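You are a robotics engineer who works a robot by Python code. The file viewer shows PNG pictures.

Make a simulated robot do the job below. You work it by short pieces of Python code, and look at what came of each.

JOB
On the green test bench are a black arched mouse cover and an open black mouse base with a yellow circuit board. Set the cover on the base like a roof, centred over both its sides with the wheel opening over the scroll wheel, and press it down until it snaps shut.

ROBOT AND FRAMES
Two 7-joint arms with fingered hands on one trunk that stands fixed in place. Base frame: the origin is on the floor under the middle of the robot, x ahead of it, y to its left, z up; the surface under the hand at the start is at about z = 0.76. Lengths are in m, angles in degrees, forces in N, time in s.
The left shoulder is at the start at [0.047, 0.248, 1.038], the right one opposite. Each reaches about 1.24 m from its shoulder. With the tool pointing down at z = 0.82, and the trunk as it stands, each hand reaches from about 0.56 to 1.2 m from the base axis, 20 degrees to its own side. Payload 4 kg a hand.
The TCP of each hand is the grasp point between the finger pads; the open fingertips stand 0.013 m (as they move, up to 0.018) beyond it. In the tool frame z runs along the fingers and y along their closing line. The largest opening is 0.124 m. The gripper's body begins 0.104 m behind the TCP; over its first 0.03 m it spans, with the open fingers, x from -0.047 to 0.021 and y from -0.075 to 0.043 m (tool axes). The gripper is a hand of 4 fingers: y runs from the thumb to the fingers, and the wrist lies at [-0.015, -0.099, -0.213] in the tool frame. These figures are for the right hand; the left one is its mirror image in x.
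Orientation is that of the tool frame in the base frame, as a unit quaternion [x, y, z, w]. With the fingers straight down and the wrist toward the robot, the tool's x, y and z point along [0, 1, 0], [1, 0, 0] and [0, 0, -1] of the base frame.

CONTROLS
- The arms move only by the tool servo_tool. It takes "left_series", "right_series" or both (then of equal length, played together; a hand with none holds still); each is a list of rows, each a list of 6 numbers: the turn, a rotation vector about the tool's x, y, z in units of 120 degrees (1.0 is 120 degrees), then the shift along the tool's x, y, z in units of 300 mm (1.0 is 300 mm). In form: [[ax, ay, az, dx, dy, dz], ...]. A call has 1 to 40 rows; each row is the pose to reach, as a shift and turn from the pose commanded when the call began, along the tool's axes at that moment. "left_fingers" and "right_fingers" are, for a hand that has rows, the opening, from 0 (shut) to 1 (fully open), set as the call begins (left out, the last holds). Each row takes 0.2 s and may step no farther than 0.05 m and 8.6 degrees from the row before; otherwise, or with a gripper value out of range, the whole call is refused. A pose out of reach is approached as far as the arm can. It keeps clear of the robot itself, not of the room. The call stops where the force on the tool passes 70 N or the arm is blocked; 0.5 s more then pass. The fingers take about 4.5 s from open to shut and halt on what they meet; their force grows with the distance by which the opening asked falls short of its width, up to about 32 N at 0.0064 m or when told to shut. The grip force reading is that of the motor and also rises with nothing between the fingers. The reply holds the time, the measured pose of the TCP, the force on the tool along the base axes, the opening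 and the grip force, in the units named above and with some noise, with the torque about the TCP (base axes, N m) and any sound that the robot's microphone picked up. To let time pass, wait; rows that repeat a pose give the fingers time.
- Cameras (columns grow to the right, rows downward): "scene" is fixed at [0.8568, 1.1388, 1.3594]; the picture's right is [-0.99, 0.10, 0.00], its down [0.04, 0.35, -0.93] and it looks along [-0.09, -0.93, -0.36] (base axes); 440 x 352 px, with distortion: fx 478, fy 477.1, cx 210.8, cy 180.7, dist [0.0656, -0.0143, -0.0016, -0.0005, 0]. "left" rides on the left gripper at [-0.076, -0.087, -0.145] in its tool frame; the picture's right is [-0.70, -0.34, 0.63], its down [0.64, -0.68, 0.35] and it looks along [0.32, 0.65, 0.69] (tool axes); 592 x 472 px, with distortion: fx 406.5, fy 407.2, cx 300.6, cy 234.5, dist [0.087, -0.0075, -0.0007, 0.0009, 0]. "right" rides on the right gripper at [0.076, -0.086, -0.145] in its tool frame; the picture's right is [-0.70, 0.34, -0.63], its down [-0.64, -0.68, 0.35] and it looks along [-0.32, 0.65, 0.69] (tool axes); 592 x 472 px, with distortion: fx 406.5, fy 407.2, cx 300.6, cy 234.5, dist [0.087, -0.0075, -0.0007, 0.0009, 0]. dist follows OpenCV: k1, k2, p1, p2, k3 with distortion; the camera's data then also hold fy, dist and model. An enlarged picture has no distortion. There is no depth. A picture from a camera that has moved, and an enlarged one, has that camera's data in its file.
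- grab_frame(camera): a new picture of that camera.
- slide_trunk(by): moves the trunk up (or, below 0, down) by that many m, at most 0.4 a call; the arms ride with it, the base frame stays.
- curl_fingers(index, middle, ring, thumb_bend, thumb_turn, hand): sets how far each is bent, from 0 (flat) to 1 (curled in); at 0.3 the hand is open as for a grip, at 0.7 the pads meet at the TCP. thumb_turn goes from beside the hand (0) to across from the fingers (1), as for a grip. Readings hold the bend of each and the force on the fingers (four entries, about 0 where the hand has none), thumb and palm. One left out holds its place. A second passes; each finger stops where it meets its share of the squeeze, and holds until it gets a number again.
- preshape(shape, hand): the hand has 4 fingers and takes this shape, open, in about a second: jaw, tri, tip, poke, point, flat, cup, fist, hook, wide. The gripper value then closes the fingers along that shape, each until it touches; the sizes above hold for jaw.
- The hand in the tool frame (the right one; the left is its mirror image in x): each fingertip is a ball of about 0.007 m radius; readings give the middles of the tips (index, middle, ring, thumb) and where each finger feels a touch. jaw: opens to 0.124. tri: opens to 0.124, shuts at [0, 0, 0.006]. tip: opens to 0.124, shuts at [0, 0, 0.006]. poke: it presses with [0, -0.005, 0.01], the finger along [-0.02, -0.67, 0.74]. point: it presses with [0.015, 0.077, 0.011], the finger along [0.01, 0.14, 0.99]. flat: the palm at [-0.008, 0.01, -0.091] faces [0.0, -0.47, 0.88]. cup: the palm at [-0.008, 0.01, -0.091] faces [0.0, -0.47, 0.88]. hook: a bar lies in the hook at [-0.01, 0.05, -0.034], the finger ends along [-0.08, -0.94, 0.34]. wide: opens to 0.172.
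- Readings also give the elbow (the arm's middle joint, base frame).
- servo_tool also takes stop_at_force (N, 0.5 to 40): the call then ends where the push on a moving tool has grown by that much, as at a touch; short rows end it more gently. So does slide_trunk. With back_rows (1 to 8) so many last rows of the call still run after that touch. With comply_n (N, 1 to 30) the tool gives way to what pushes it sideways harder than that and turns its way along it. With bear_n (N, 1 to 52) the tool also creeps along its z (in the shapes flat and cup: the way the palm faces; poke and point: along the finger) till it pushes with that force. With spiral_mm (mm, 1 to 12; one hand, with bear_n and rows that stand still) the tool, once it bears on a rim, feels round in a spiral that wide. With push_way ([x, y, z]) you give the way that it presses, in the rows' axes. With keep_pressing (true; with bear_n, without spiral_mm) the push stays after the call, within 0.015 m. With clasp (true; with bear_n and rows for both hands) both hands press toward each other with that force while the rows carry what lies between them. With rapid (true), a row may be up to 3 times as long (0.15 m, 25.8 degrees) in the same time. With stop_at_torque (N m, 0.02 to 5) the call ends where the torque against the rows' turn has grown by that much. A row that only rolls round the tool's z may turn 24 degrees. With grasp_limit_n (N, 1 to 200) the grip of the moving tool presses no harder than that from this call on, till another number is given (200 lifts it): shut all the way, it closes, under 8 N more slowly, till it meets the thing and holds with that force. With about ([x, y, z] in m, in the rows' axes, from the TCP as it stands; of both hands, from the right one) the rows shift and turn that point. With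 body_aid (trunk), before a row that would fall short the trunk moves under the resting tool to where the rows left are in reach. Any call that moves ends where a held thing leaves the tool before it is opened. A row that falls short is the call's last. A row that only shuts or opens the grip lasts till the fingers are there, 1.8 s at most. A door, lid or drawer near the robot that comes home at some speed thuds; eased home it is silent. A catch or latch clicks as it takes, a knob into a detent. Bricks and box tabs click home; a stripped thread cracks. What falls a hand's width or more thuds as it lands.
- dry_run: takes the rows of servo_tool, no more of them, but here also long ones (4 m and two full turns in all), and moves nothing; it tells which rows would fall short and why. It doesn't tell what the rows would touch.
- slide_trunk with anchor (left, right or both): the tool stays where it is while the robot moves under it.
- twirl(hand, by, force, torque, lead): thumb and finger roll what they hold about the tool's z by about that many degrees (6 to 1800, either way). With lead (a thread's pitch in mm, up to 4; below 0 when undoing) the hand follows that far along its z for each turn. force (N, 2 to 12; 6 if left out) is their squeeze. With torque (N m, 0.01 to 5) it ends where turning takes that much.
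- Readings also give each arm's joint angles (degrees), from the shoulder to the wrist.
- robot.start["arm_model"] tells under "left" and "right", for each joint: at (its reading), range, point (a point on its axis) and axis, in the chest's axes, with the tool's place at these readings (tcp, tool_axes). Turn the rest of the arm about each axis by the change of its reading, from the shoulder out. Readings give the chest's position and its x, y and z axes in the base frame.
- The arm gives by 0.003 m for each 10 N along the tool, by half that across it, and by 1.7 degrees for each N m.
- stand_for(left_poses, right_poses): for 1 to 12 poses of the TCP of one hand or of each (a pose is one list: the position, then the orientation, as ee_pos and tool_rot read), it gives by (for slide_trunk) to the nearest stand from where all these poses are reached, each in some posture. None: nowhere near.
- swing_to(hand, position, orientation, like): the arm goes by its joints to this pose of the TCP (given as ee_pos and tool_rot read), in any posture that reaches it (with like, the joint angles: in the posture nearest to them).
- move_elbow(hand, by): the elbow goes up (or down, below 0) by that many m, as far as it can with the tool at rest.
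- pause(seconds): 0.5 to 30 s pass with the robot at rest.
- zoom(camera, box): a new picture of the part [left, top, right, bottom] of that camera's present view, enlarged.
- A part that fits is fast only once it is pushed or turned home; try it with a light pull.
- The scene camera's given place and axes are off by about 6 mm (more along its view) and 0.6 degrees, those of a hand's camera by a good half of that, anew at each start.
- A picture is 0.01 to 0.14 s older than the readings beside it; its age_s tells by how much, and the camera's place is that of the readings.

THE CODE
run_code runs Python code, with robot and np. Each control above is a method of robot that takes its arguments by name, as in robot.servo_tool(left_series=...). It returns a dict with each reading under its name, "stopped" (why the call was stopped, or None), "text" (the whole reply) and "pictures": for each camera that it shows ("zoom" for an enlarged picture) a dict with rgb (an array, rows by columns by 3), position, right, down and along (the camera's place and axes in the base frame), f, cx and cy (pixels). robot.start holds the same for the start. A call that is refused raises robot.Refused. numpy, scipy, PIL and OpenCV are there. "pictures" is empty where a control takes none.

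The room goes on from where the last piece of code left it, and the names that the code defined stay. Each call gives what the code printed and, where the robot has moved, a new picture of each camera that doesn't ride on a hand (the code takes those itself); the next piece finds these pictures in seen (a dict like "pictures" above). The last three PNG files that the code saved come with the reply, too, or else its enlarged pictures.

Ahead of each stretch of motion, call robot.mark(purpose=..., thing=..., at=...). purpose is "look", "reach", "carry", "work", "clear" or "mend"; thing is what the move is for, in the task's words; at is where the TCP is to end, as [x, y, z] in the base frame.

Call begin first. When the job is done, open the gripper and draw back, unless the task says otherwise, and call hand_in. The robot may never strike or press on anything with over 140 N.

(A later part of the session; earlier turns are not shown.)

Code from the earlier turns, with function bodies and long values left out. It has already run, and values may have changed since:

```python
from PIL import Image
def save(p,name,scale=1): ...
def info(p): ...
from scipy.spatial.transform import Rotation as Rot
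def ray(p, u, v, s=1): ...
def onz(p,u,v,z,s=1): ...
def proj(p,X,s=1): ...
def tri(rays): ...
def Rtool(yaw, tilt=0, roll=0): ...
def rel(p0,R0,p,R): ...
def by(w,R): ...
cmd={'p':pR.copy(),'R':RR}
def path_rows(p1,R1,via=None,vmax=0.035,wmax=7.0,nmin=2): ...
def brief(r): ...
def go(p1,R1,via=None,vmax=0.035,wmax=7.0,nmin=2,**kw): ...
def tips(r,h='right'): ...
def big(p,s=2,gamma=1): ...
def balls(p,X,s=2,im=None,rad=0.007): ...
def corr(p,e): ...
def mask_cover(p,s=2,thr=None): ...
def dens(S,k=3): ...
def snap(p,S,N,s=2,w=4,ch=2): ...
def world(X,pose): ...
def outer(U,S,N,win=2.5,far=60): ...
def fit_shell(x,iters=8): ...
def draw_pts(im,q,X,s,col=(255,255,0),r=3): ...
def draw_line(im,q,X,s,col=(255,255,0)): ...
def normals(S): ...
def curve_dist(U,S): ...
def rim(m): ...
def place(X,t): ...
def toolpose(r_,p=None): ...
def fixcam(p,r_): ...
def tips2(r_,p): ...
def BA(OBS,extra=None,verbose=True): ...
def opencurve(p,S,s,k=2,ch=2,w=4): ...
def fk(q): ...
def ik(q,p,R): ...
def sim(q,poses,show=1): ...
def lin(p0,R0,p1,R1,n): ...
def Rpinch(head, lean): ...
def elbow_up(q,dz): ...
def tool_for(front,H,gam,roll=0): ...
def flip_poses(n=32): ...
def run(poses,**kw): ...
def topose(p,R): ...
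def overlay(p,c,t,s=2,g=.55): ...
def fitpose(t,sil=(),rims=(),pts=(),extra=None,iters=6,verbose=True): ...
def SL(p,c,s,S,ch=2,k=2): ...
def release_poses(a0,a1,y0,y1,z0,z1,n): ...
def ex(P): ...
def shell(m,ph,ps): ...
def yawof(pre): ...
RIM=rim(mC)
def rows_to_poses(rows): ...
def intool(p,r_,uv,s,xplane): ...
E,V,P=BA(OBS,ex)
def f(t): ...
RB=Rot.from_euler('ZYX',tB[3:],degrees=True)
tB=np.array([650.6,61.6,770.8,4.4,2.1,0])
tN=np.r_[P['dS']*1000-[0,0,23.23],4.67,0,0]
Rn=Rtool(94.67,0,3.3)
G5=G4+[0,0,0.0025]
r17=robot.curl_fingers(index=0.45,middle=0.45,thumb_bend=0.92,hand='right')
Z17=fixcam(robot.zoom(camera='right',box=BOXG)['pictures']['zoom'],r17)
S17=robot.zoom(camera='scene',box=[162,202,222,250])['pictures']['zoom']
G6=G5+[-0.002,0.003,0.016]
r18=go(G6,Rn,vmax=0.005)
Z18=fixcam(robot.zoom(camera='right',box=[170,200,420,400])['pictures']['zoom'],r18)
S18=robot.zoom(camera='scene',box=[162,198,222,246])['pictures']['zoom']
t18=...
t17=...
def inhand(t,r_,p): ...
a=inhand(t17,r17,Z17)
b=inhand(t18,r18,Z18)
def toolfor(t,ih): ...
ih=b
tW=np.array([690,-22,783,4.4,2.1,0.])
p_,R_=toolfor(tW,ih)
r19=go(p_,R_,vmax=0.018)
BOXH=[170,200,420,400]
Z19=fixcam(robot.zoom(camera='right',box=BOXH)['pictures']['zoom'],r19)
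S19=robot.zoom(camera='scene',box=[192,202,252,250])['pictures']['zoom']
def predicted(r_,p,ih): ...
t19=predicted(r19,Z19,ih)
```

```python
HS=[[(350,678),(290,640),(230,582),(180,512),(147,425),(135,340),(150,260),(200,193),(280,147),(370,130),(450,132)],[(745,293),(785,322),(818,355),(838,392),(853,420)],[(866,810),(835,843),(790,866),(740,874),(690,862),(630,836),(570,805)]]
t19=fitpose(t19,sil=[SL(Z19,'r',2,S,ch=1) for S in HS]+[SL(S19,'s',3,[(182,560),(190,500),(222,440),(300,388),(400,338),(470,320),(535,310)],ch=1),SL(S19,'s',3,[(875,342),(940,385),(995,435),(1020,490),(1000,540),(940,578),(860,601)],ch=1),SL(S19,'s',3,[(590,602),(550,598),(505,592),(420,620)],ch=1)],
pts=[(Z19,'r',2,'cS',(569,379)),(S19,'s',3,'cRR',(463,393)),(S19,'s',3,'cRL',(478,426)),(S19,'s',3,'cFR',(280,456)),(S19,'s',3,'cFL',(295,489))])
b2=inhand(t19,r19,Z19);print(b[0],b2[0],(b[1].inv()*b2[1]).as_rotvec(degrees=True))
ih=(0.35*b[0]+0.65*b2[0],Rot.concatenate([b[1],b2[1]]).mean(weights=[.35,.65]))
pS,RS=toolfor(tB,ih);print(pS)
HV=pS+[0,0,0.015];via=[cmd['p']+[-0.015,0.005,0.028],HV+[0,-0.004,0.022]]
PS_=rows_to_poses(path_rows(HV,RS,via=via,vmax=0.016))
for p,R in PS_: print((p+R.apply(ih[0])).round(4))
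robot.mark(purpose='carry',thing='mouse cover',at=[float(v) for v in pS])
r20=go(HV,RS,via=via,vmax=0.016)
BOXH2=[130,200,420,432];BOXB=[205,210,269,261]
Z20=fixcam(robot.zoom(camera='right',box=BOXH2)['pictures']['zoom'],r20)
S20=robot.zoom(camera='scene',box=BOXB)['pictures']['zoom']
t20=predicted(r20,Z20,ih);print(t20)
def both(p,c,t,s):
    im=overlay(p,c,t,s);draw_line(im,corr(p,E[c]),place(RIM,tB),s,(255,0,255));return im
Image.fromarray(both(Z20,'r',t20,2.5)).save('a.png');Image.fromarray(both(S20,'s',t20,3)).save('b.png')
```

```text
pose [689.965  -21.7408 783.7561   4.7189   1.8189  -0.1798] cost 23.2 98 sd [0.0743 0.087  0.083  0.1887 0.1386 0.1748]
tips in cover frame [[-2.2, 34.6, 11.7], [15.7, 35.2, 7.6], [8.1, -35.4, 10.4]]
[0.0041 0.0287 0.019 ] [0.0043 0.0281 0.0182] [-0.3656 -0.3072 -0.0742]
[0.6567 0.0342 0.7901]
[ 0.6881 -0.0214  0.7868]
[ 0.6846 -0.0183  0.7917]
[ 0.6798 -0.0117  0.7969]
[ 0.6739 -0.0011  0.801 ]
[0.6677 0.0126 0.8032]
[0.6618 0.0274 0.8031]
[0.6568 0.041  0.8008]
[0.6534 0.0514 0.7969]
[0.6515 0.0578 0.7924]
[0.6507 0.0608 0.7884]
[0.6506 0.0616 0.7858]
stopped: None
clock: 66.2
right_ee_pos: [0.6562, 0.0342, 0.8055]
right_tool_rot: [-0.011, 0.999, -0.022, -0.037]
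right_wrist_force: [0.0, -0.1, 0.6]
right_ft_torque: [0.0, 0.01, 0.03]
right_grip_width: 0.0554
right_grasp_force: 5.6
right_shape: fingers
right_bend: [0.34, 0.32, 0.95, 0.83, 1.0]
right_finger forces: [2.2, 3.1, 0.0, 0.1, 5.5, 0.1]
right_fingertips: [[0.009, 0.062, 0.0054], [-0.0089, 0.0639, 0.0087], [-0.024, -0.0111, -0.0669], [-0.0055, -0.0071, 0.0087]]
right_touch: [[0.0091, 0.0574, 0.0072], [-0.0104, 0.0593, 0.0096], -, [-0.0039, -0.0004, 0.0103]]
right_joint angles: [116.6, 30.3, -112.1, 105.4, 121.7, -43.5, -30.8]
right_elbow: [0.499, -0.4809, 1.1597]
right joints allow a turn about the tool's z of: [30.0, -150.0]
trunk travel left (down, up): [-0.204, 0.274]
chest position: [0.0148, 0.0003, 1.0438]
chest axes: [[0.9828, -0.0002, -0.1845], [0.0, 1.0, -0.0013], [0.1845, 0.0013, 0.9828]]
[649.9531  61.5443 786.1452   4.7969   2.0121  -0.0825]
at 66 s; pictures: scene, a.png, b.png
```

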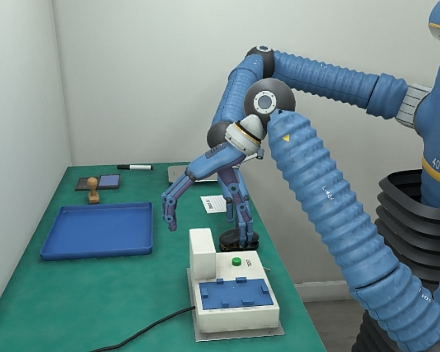

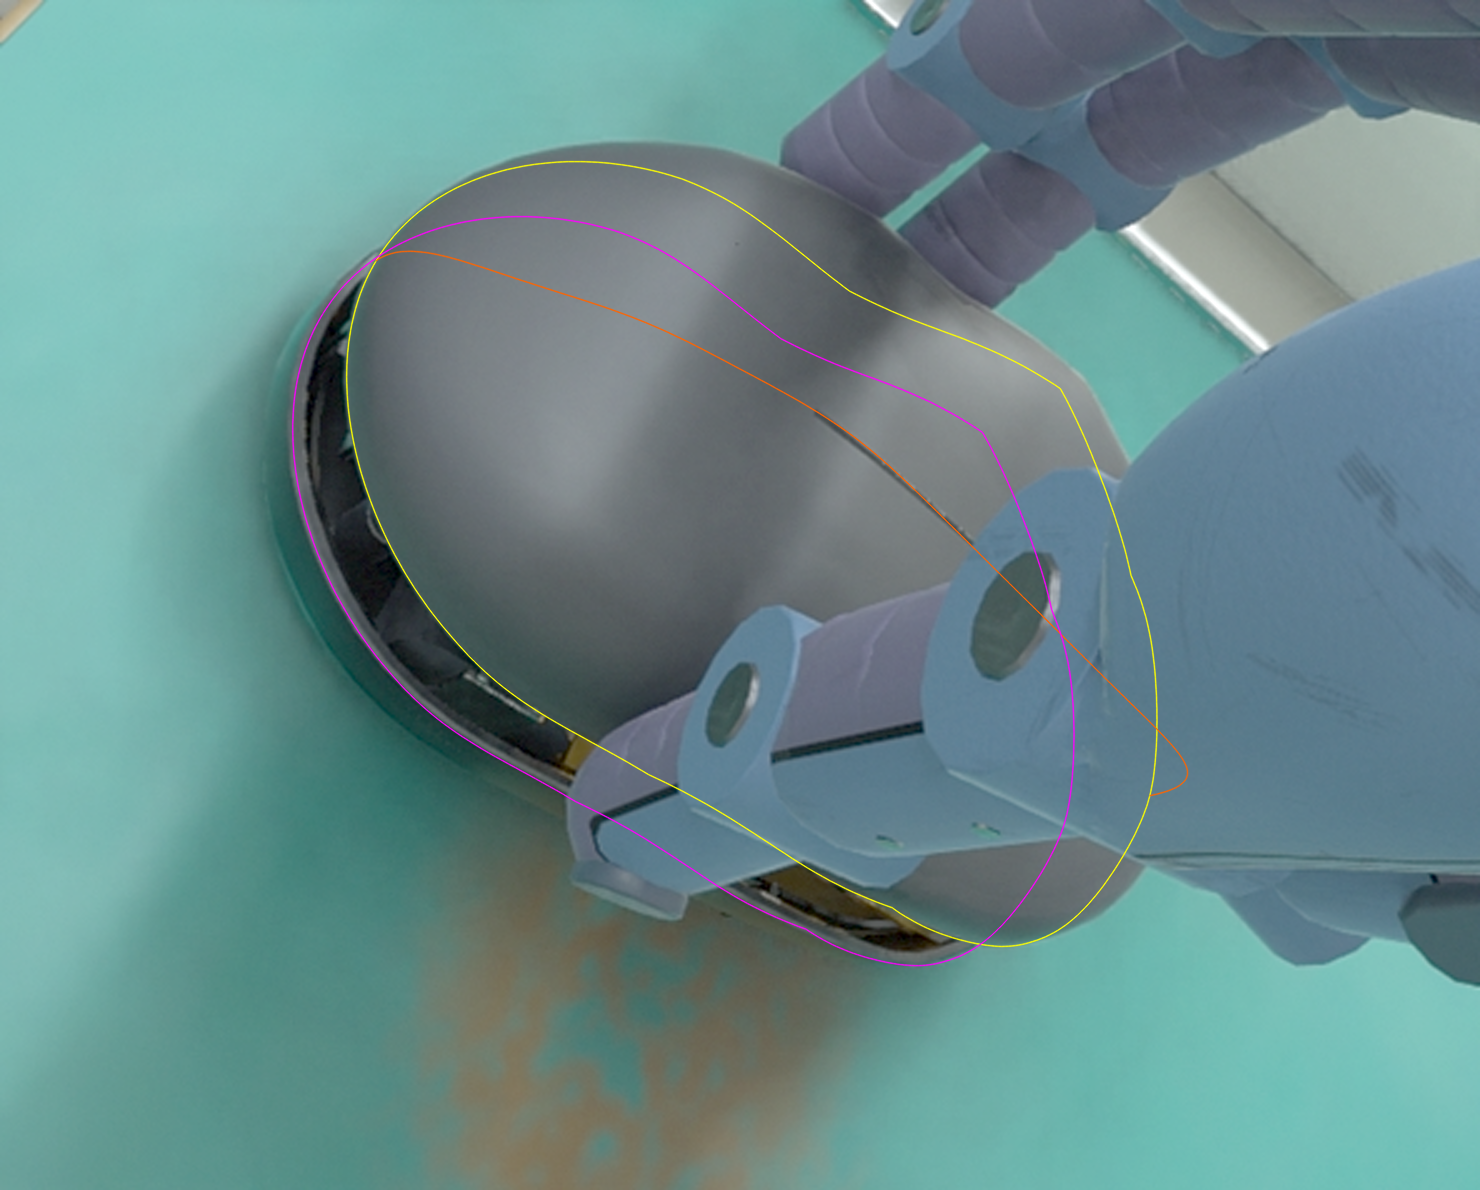

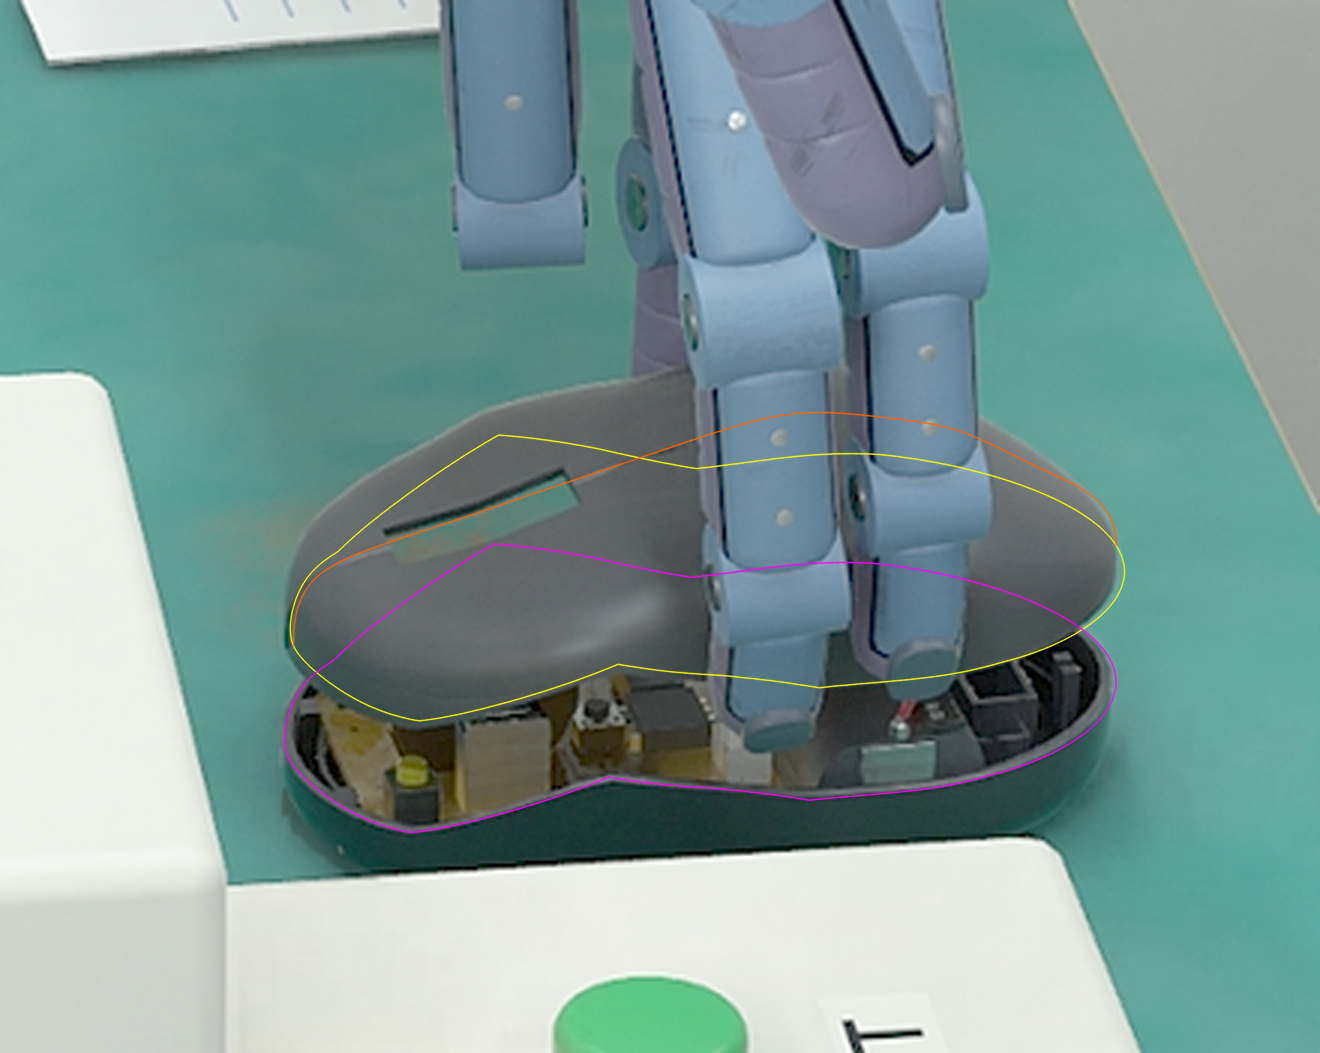

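```python
tT=tB+[0,0,-1.0,-0.35,0,0];pT,RT=toolfor(tT,ih)
robot.mark(purpose='carry',thing='mouse cover',at=[float(v) for v in pT])
r21=go(pT,RT,vmax=0.003,stop_at_force=3.0)
Z21=fixcam(robot.zoom(camera='right',box=BOXH2)['pictures']['zoom'],r21)
S21=robot.zoom(camera='scene',box=BOXB)['pictures']['zoom']
t21=predicted(r21,Z21,ih);print(t21)
Image.fromarray(big(Z21,2.5,.55)).save('a.png');Image.fromarray(big(S21,3,.55)).save('b.png');Image.fromarray(both(S21,'s',t21,2)).save('c.png')
```

```text
stopped: None
clock: 68.3
right_ee_pos: [0.6565, 0.0351, 0.7897]
right_tool_rot: [-0.007, 0.999, -0.021, -0.038]
right_wrist_force: [0.1, 0.6, 0.5]
right_ft_torque: [0.07, 0.0, 0.03]
right_grip_width: 0.0554
right_grasp_force: 5.7
right_shape: fingers
right_bend: [0.34, 0.32, 0.95, 0.83, 1.0]
right_finger forces: [2.7, 3.3, 0.0, 0.0, 5.4, 0.0]
right_fingertips: [[0.009, 0.062, 0.0054], [-0.0089, 0.0639, 0.0087], [-0.024, -0.0111, -0.0669], [-0.0055, -0.0071, 0.0087]]
right_touch: [[0.0097, 0.0571, 0.0067], [-0.01, 0.0587, 0.0099], -, [-0.0038, -0.0015, 0.0088]]
right_joint angles: [115.7, 30.2, -112.5, 105.5, 120.4, -42.4, -30.1]
right_elbow: [0.5007, -0.479, 1.1503]
right joints allow a turn about the tool's z of: [30.0, -160.0]
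trunk travel left (down, up): [-0.204, 0.274]
chest position: [0.0146, 0.0004, 1.0438]
chest axes: [[0.9829, -0.0003, -0.1843], [0.0, 1.0, -0.0013], [0.1843, 0.0013, 0.9829]]
[650.4998  62.5368 770.3981   4.2226   2.0921   0.0152]
at 68 s; pictures: scene, a.png, b.png, c.png
```

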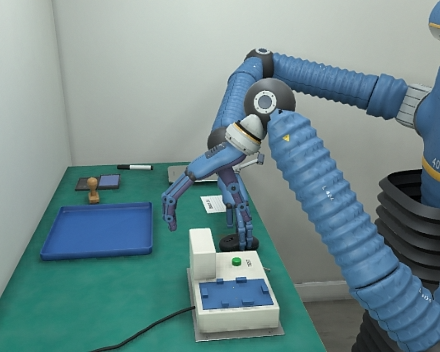

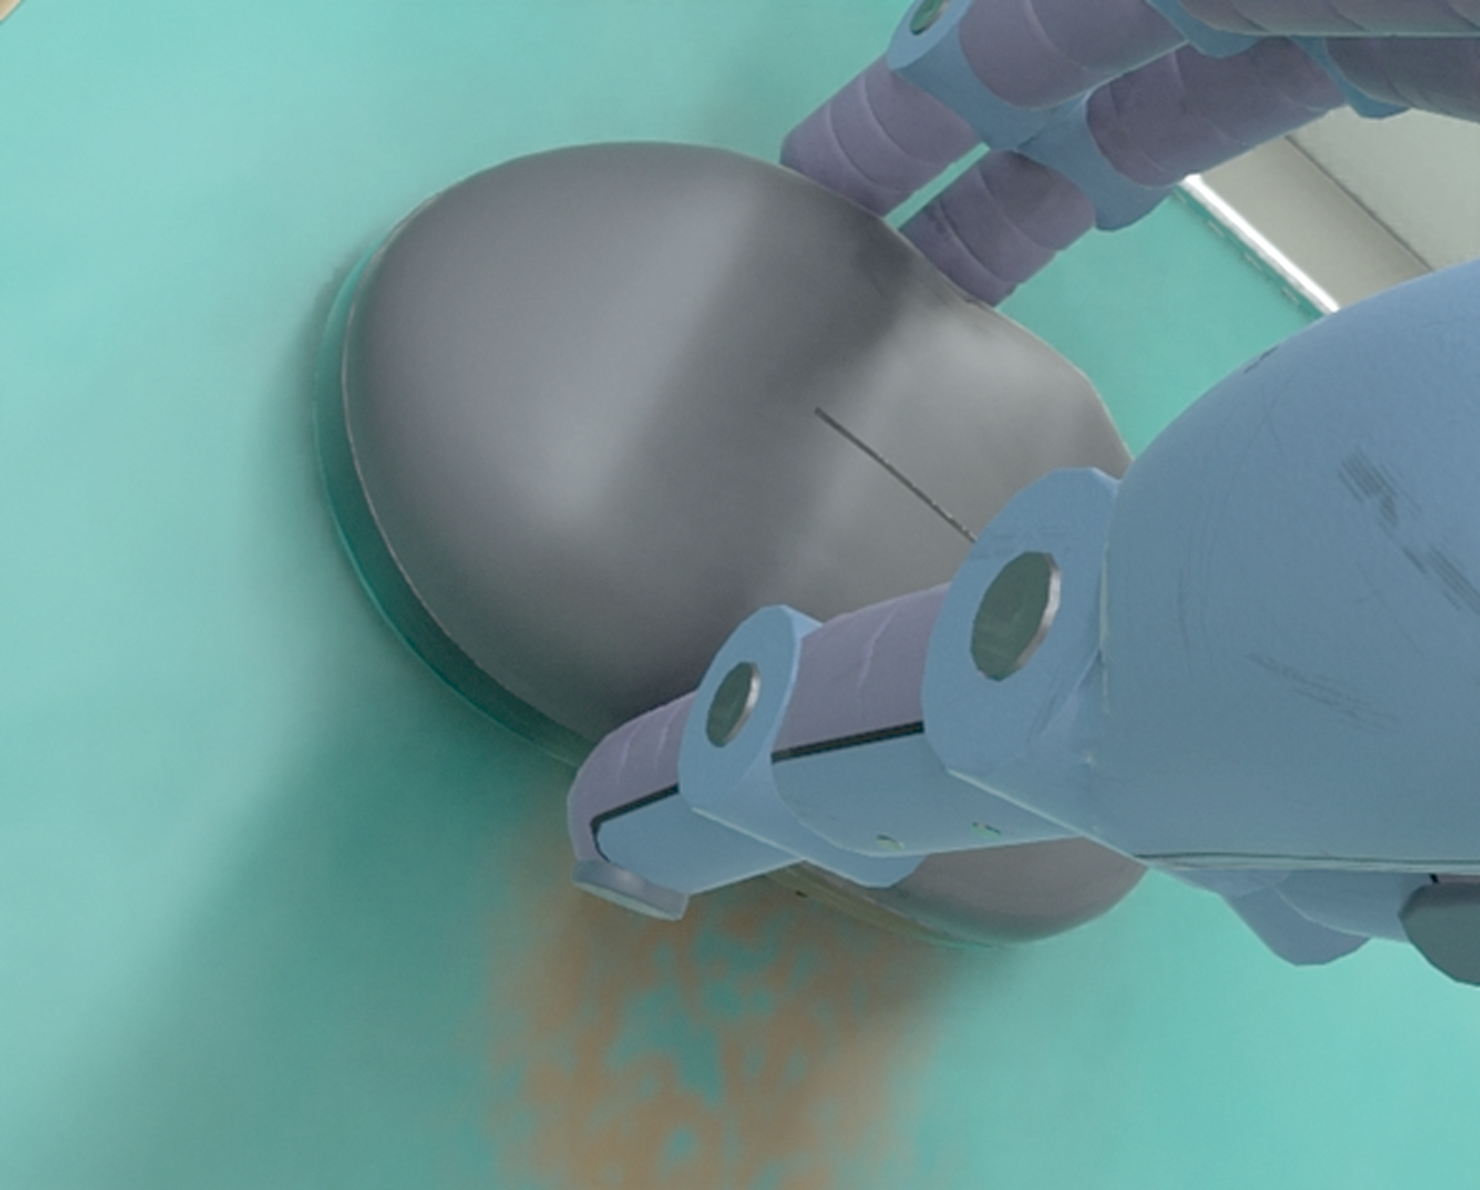

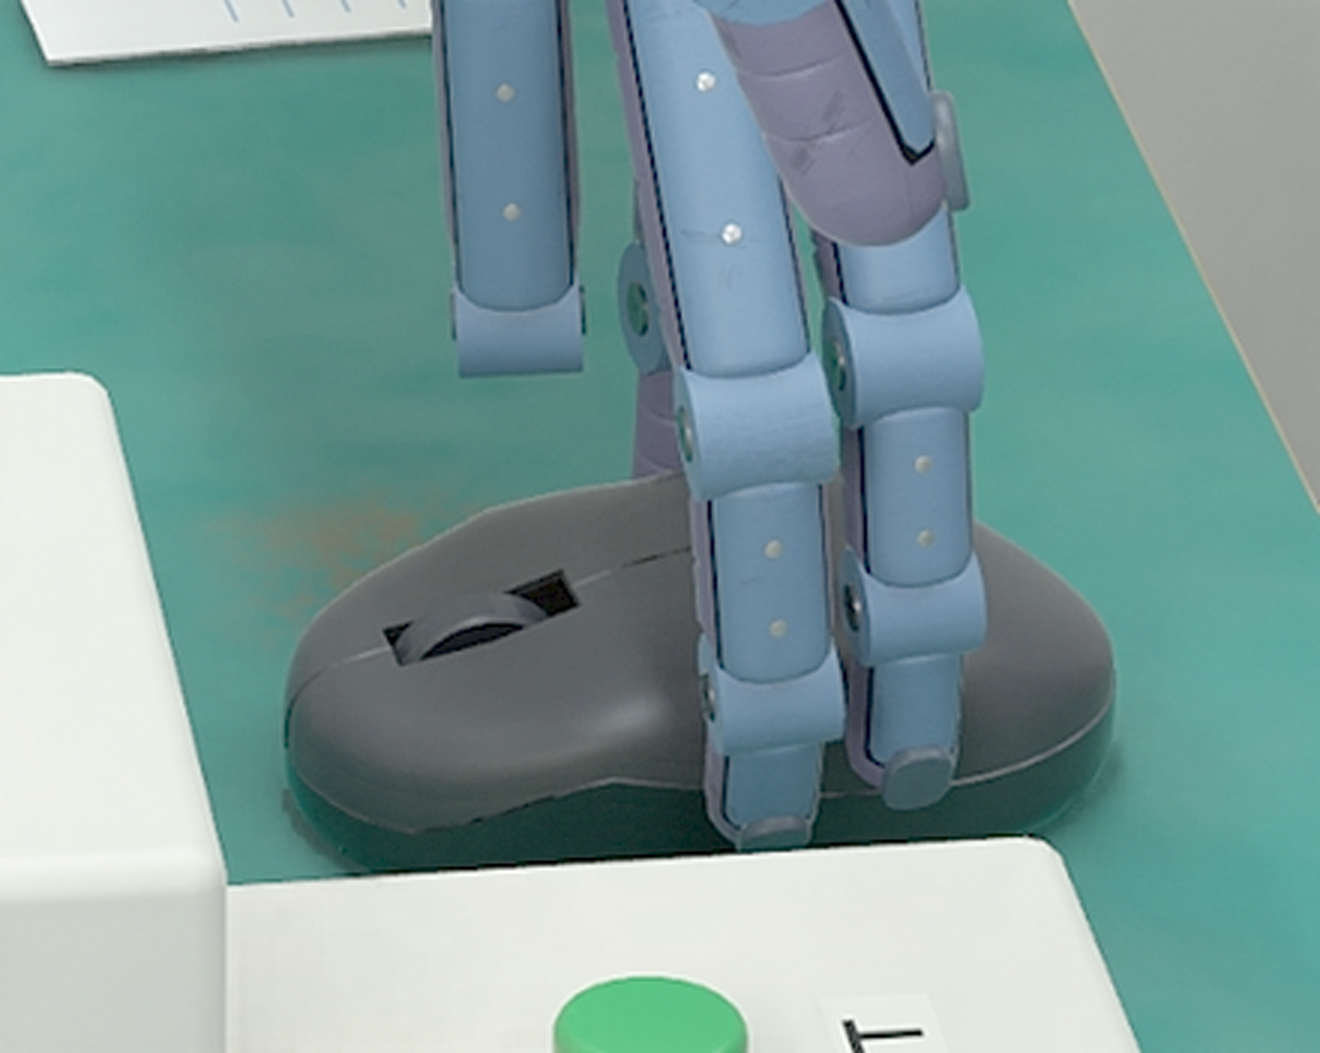

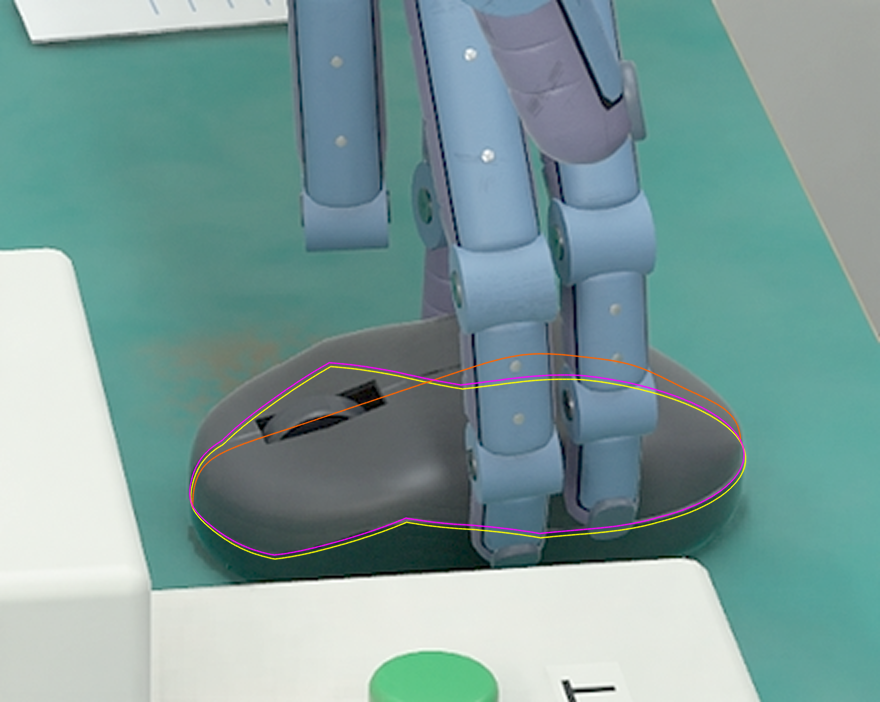

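```python
pP=cmd['p']+[0,-0.0003,-0.0045]
robot.mark(purpose='work',thing='mouse cover',at=[float(v) for v in pP])
r22=go(pP,cmd['R'],vmax=0.001,stop_at_force=18.0,grasp_limit_n=16)
Z22=fixcam(robot.zoom(camera='right',box=BOXH2)['pictures']['zoom'],r22)
S22=robot.zoom(camera='scene',box=BOXB)['pictures']['zoom']
print(predicted(r22,Z22,ih))
Image.fromarray(big(Z22,2.5,.55)).save('a.png');Image.fromarray(big(S22,3,.55)).save('b.png')
```

```text
stopped: None
clock: 69.9
right_ee_pos: [0.6561, 0.0341, 0.7888]
right_tool_rot: [-0.007, 0.999, -0.019, -0.037]
right_wrist_force: [-1.0, -0.7, 7.2]
right_ft_torque: [0.21, -0.01, -0.03]
right_grip_width: 0.056
right_grasp_force: 5.7
right_shape: fingers
right_bend: [0.34, 0.33, 0.95, 0.84, 1.0]
right_finger forces: [2.4, 2.7, 0.0, 0.1, 5.9, 0.0]
right_fingertips: [[0.009, 0.062, 0.0054], [-0.0073, 0.0637, 0.0098], [-0.024, -0.0111, -0.0669], [-0.0055, -0.0071, 0.0087]]
right_touch: [[0.0092, 0.0575, 0.006], [-0.0101, 0.0584, 0.0096], -, [-0.0048, -0.0018, 0.0077]]
right_joint angles: [115.3, 30.3, -112.4, 105.5, 120.3, -42.2, -30.2]
right_elbow: [0.5008, -0.4811, 1.1445]
right joints allow a turn about the tool's z of: [30.0, -160.0]
trunk travel left (down, up): [-0.204, 0.274]
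chest position: [0.0129, 0.0021, 1.044]
chest axes: [[0.983, -0.0002, -0.1838], [0.0, 1.0, -0.0011], [0.1838, 0.0011, 0.983]]
heard: snap
[650.1026  61.6434 769.6496   4.2827   1.9901   0.3414]
at 70 s; pictures: scene, a.png, b.png
```

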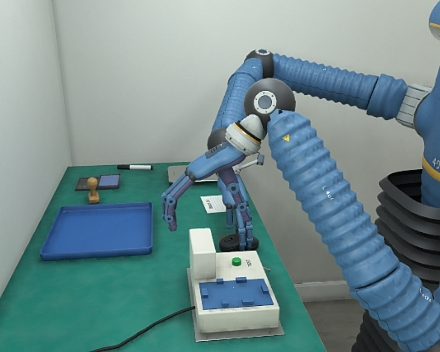

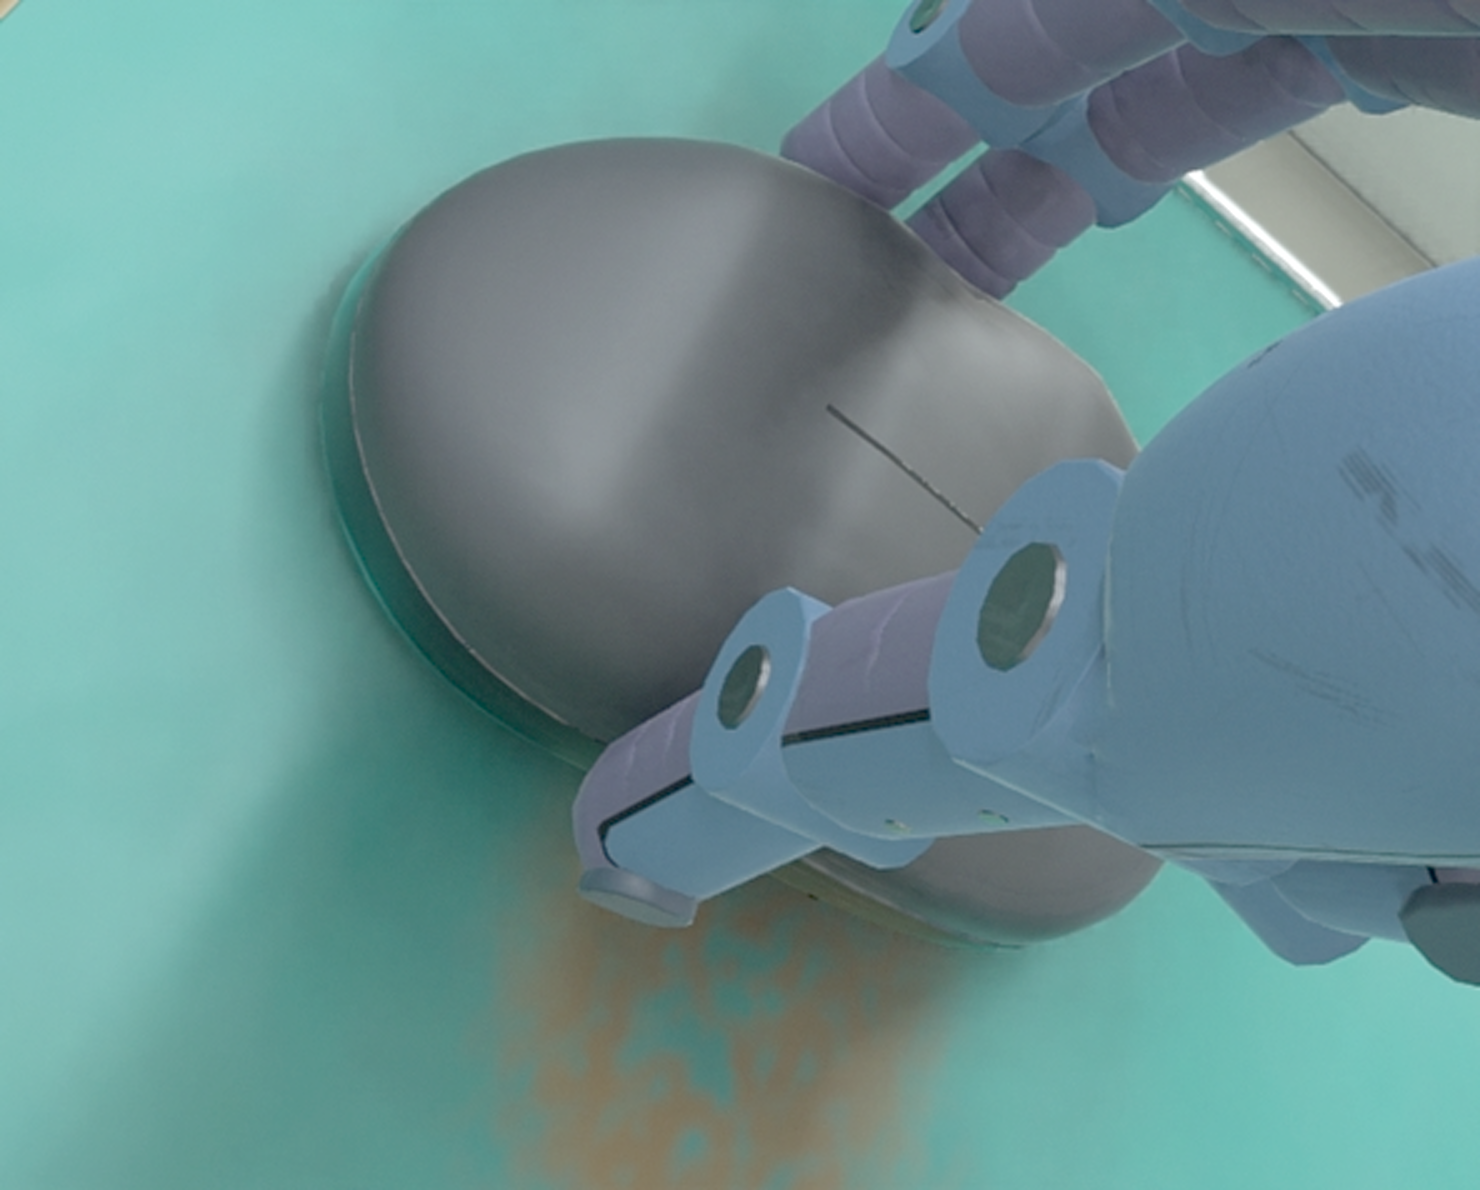

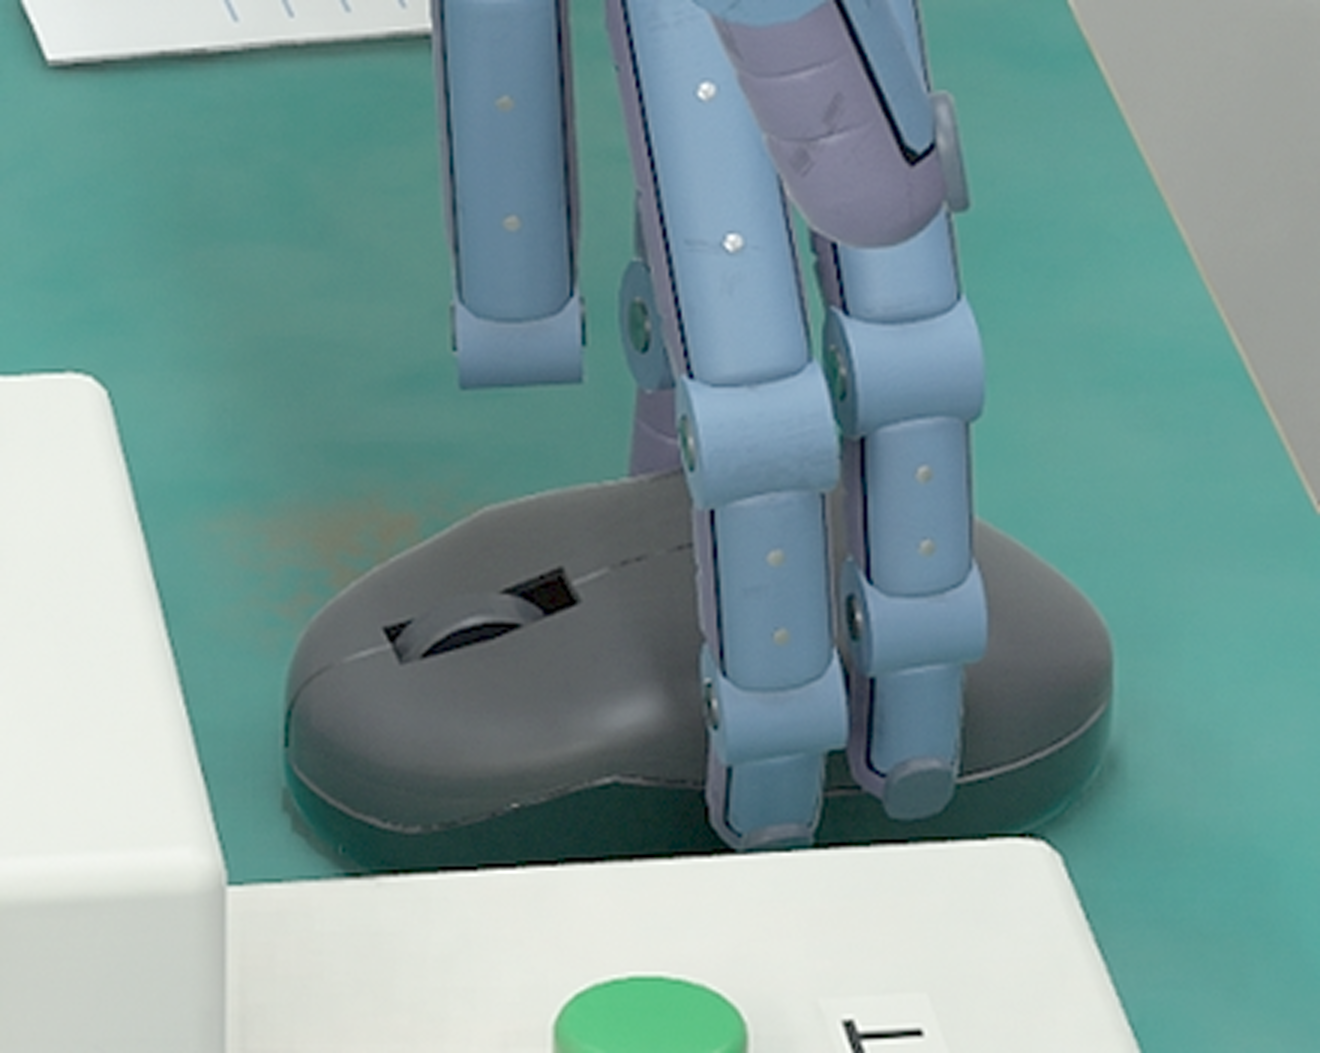

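```python
pU=cmd['p']+[0,0,0.0095]
robot.mark(purpose='work',thing='mouse cover',at=[float(v) for v in pU])
r23=go(pU,cmd['R'],vmax=0.003)
Z23=fixcam(robot.zoom(camera='right',box=BOXH2)['pictures']['zoom'],r23)
S23=robot.zoom(camera='scene',box=BOXB)['pictures']['zoom']
t23=predicted(r23,Z23,ih);print(t23)
Image.fromarray(big(Z23,2,.55)).save('a.png');im=big(S23,3,.55);draw_line(im,corr(S23,E['s']),place(RIM[:200],tB),3,(255,0,255));Image.fromarray(im).save('b.png')
```

```text
stopped: None
clock: 71.4
right_ee_pos: [0.6562, 0.034, 0.7947]
right_tool_rot: [-0.007, 0.999, -0.022, -0.037]
right_wrist_force: [-0.4, 0.6, -0.8]
right_ft_torque: [0.0, 0.02, -0.01]
right_grip_width: 0.0559
right_grasp_force: 4.7
right_shape: fingers
right_bend: [0.34, 0.32, 0.95, 0.83, 1.0]
right_finger forces: [2.3, 2.7, 0.0, 0.0, 5.0, 0.0]
right_fingertips: [[0.009, 0.062, 0.0054], [-0.0073, 0.0637, 0.0098], [-0.024, -0.0111, -0.0669], [-0.006, -0.007, 0.0091]]
right_touch: [[0.0098, 0.0576, 0.0067], [-0.0095, 0.0594, 0.0089], -, [-0.0051, -0.0003, 0.0079]]
right_joint angles: [116.1, 30.3, -112.4, 105.6, 120.8, -42.7, -30.0]
right_elbow: [0.4989, -0.477, 1.1494]
right joints allow a turn about the tool's z of: [30.0, -160.0]
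trunk travel left (down, up): [-0.204, 0.274]
chest position: [0.0137, 0.0015, 1.0436]
chest axes: [[0.9827, -0.0002, -0.1854], [0.0, 1.0, -0.0012], [0.1854, 0.0012, 0.9827]]
[650.1826  61.3907 775.338    4.2701   2.0786  -0.1068]
at 71 s; pictures: scene, a.png, b.png
```

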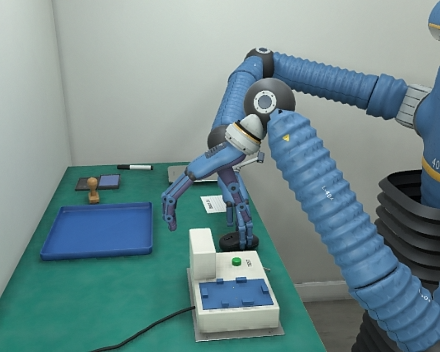

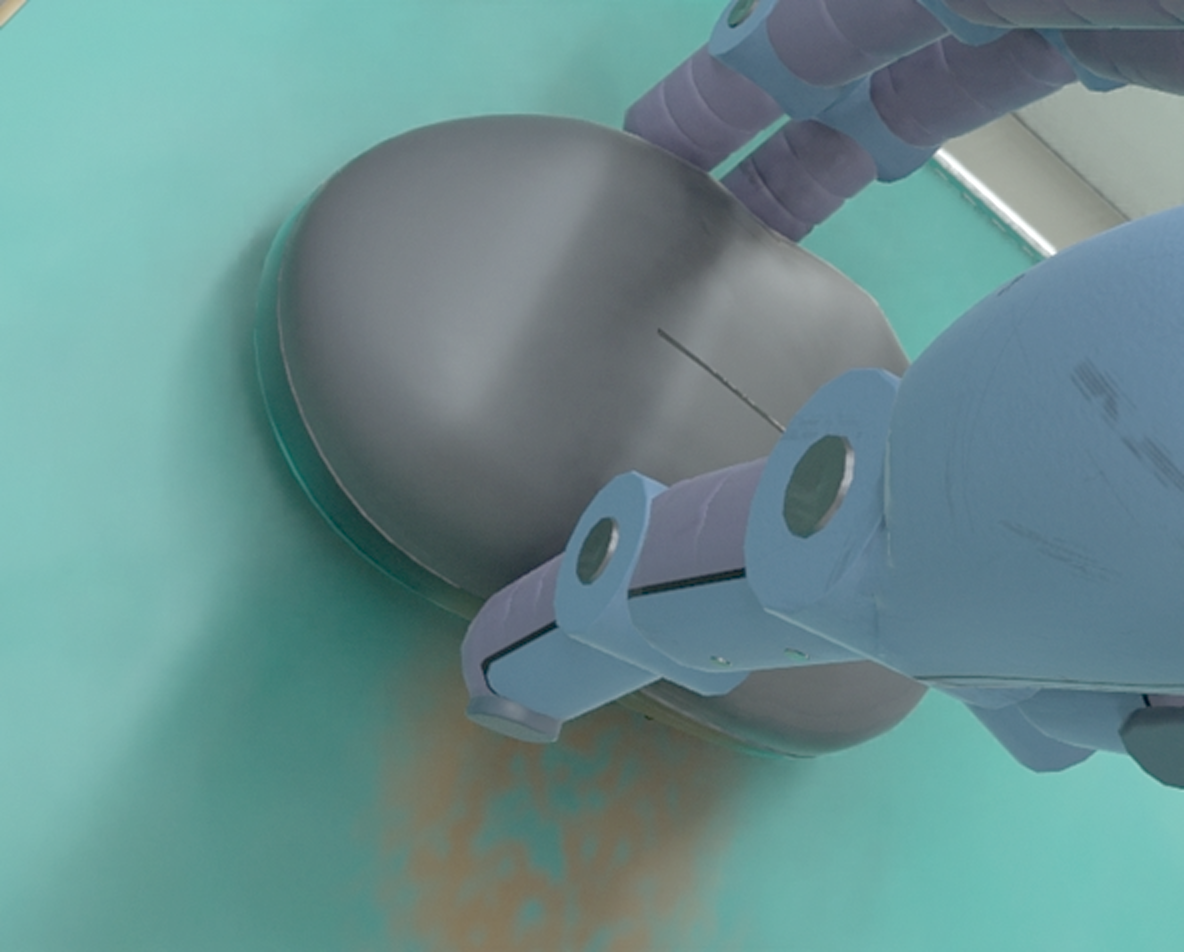

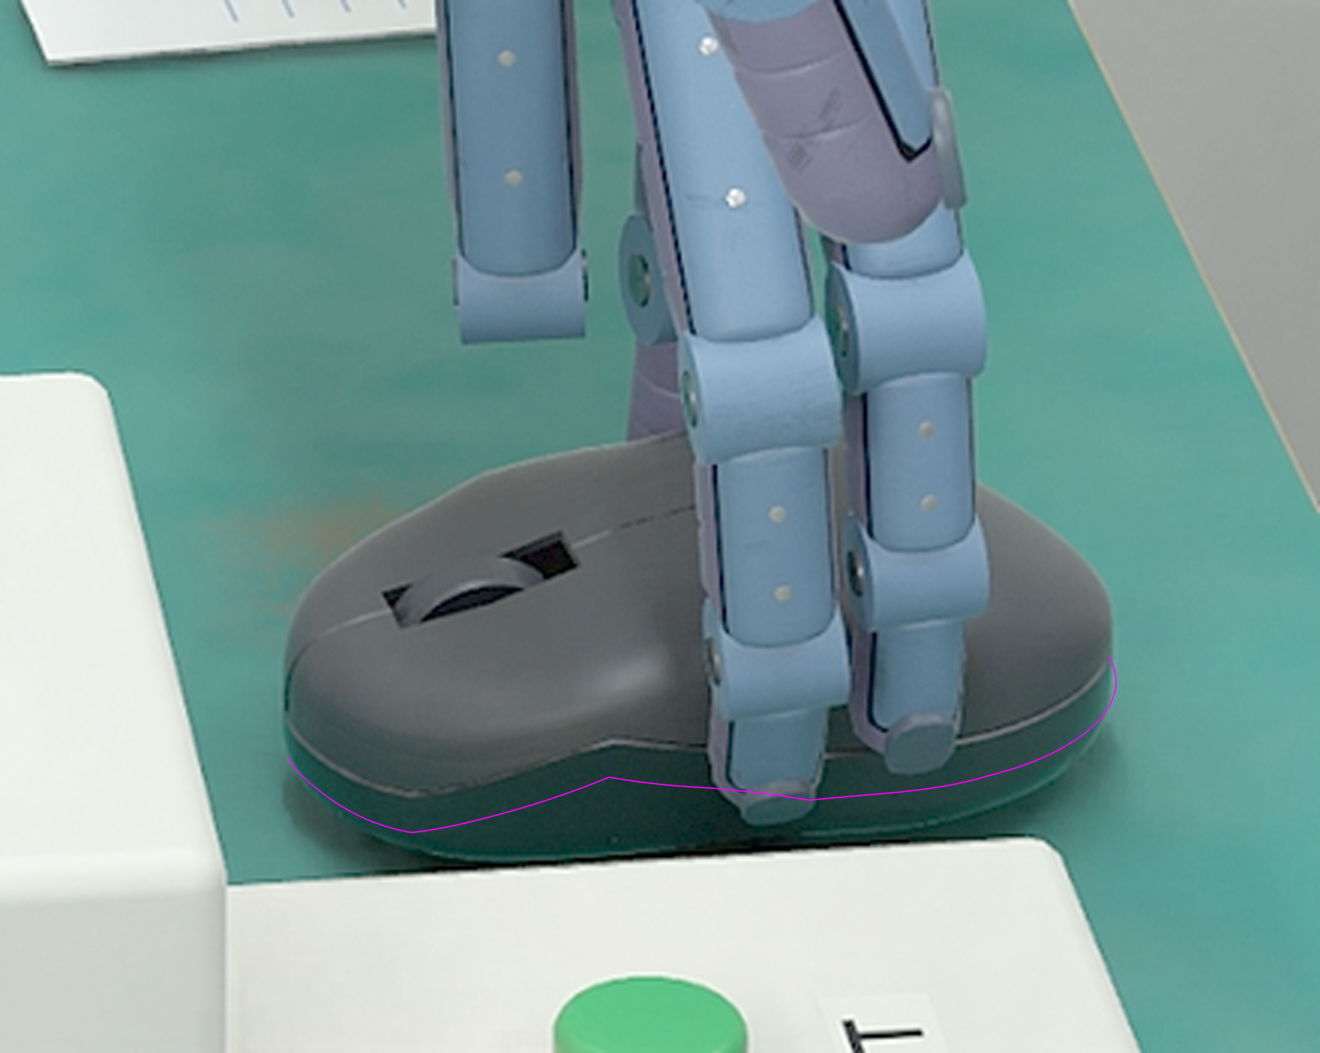

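```python
pDn=cmd['p']+[0,0,-0.0055]
robot.mark(purpose='carry',thing='closed mouse',at=[float(v) for v in pDn])
r24=go(pDn,cmd['R'],vmax=0.002,stop_at_force=3.0)
robot.mark(purpose='clear',thing='closed mouse',at=[0.68,-0.03,0.92])
r25=robot.curl_fingers(index=0.24,middle=0.24,thumb_bend=0.4,hand='right');brief(r25)
Z25=fixcam(robot.zoom(camera='right',box=BOXH2)['pictures']['zoom'],r25)
print(RB.inv().apply(tips2(r25,Z25)*1000-tB[:3]))
Image.fromarray(overlay(Z25,'r',tB,2)).save('a.png')
```

```text
stopped: None
clock: 72.5
right_ee_pos: [0.6564, 0.0336, 0.7893]
right_tool_rot: [-0.007, 0.999, -0.022, -0.037]
right_wrist_force: [1.5, -1.2, 1.7]
right_ft_torque: [0.02, 0.01, -0.01]
right_grip_width: 0.0559
right_grasp_force: 4.8
right_shape: fingers
right_bend: [0.34, 0.32, 0.95, 0.83, 1.0]
right_finger forces: [2.4, 2.6, 0.0, 0.0, 5.1, 0.1]
right_fingertips: [[0.009, 0.062, 0.0054], [-0.0073, 0.0637, 0.0098], [-0.024, -0.0111, -0.0669], [-0.006, -0.007, 0.0091]]
right_touch: [[0.009, 0.0574, 0.0073], [-0.0095, 0.0594, 0.0102], -, [-0.0054, -0.0012, 0.0082]]
right_joint angles: [115.8, 30.3, -112.5, 105.6, 120.4, -42.5, -30.0]
right_elbow: [0.5005, -0.4802, 1.1497]
right joints allow a turn about the tool's z of: [30.0, -160.0]
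trunk travel left (down, up): [-0.204, 0.274]
chest position: [0.0136, 0.0015, 1.0436]
chest axes: [[0.9827, -0.0002, -0.1852], [0.0, 1.0, -0.0013], [0.1852, 0.0012, 0.9827]]
stopped: None
clock: 73.8
right_ee_pos: [0.6563, 0.0336, 0.7888]
right_tool_rot: [-0.007, 0.999, -0.022, -0.037]
right_wrist_force: [-0.4, 0.0, -0.2]
right_mean force: [-0.12, -0.19, 0.39]
right_ft_torque: [0.0, -0.01, -0.02]
right_grip_width: 0.1121
right_grasp_force: 0.0
right_shape: fingers
right_bend: [0.24, 0.24, 0.95, 0.35, 0.99]
right_finger forces: [0.0, 0.1, 0.0, 0.0, 0.1, 0.0]
right_fingertips: [[0.0088, 0.0802, 0.0003], [-0.0091, 0.0824, 0.005], [-0.024, -0.0111, -0.0669], [0.0012, -0.0467, 0.0077]]
right_joint angles: [115.7, 30.3, -112.6, 105.6, 120.4, -42.5, -30.0]
right_elbow: [0.5005, -0.4802, 1.1497]
trunk travel left (down, up): [-0.204, 0.274]
chest position: [0.0136, 0.0015, 1.0436]
chest axes: [[0.9827, -0.0002, -0.1853], [0.0, 1.0, -0.0013], [0.1853, 0.0013, 0.9827]]
[[ -0.926   52.1186  15.0052]
 [ 16.8732  53.008    9.5519]
 [ 28.8069 -38.6361  84.337 ]
 [ -1.5274 -75.1905  12.1486]]
at 74 s; pictures: scene, a.png
```

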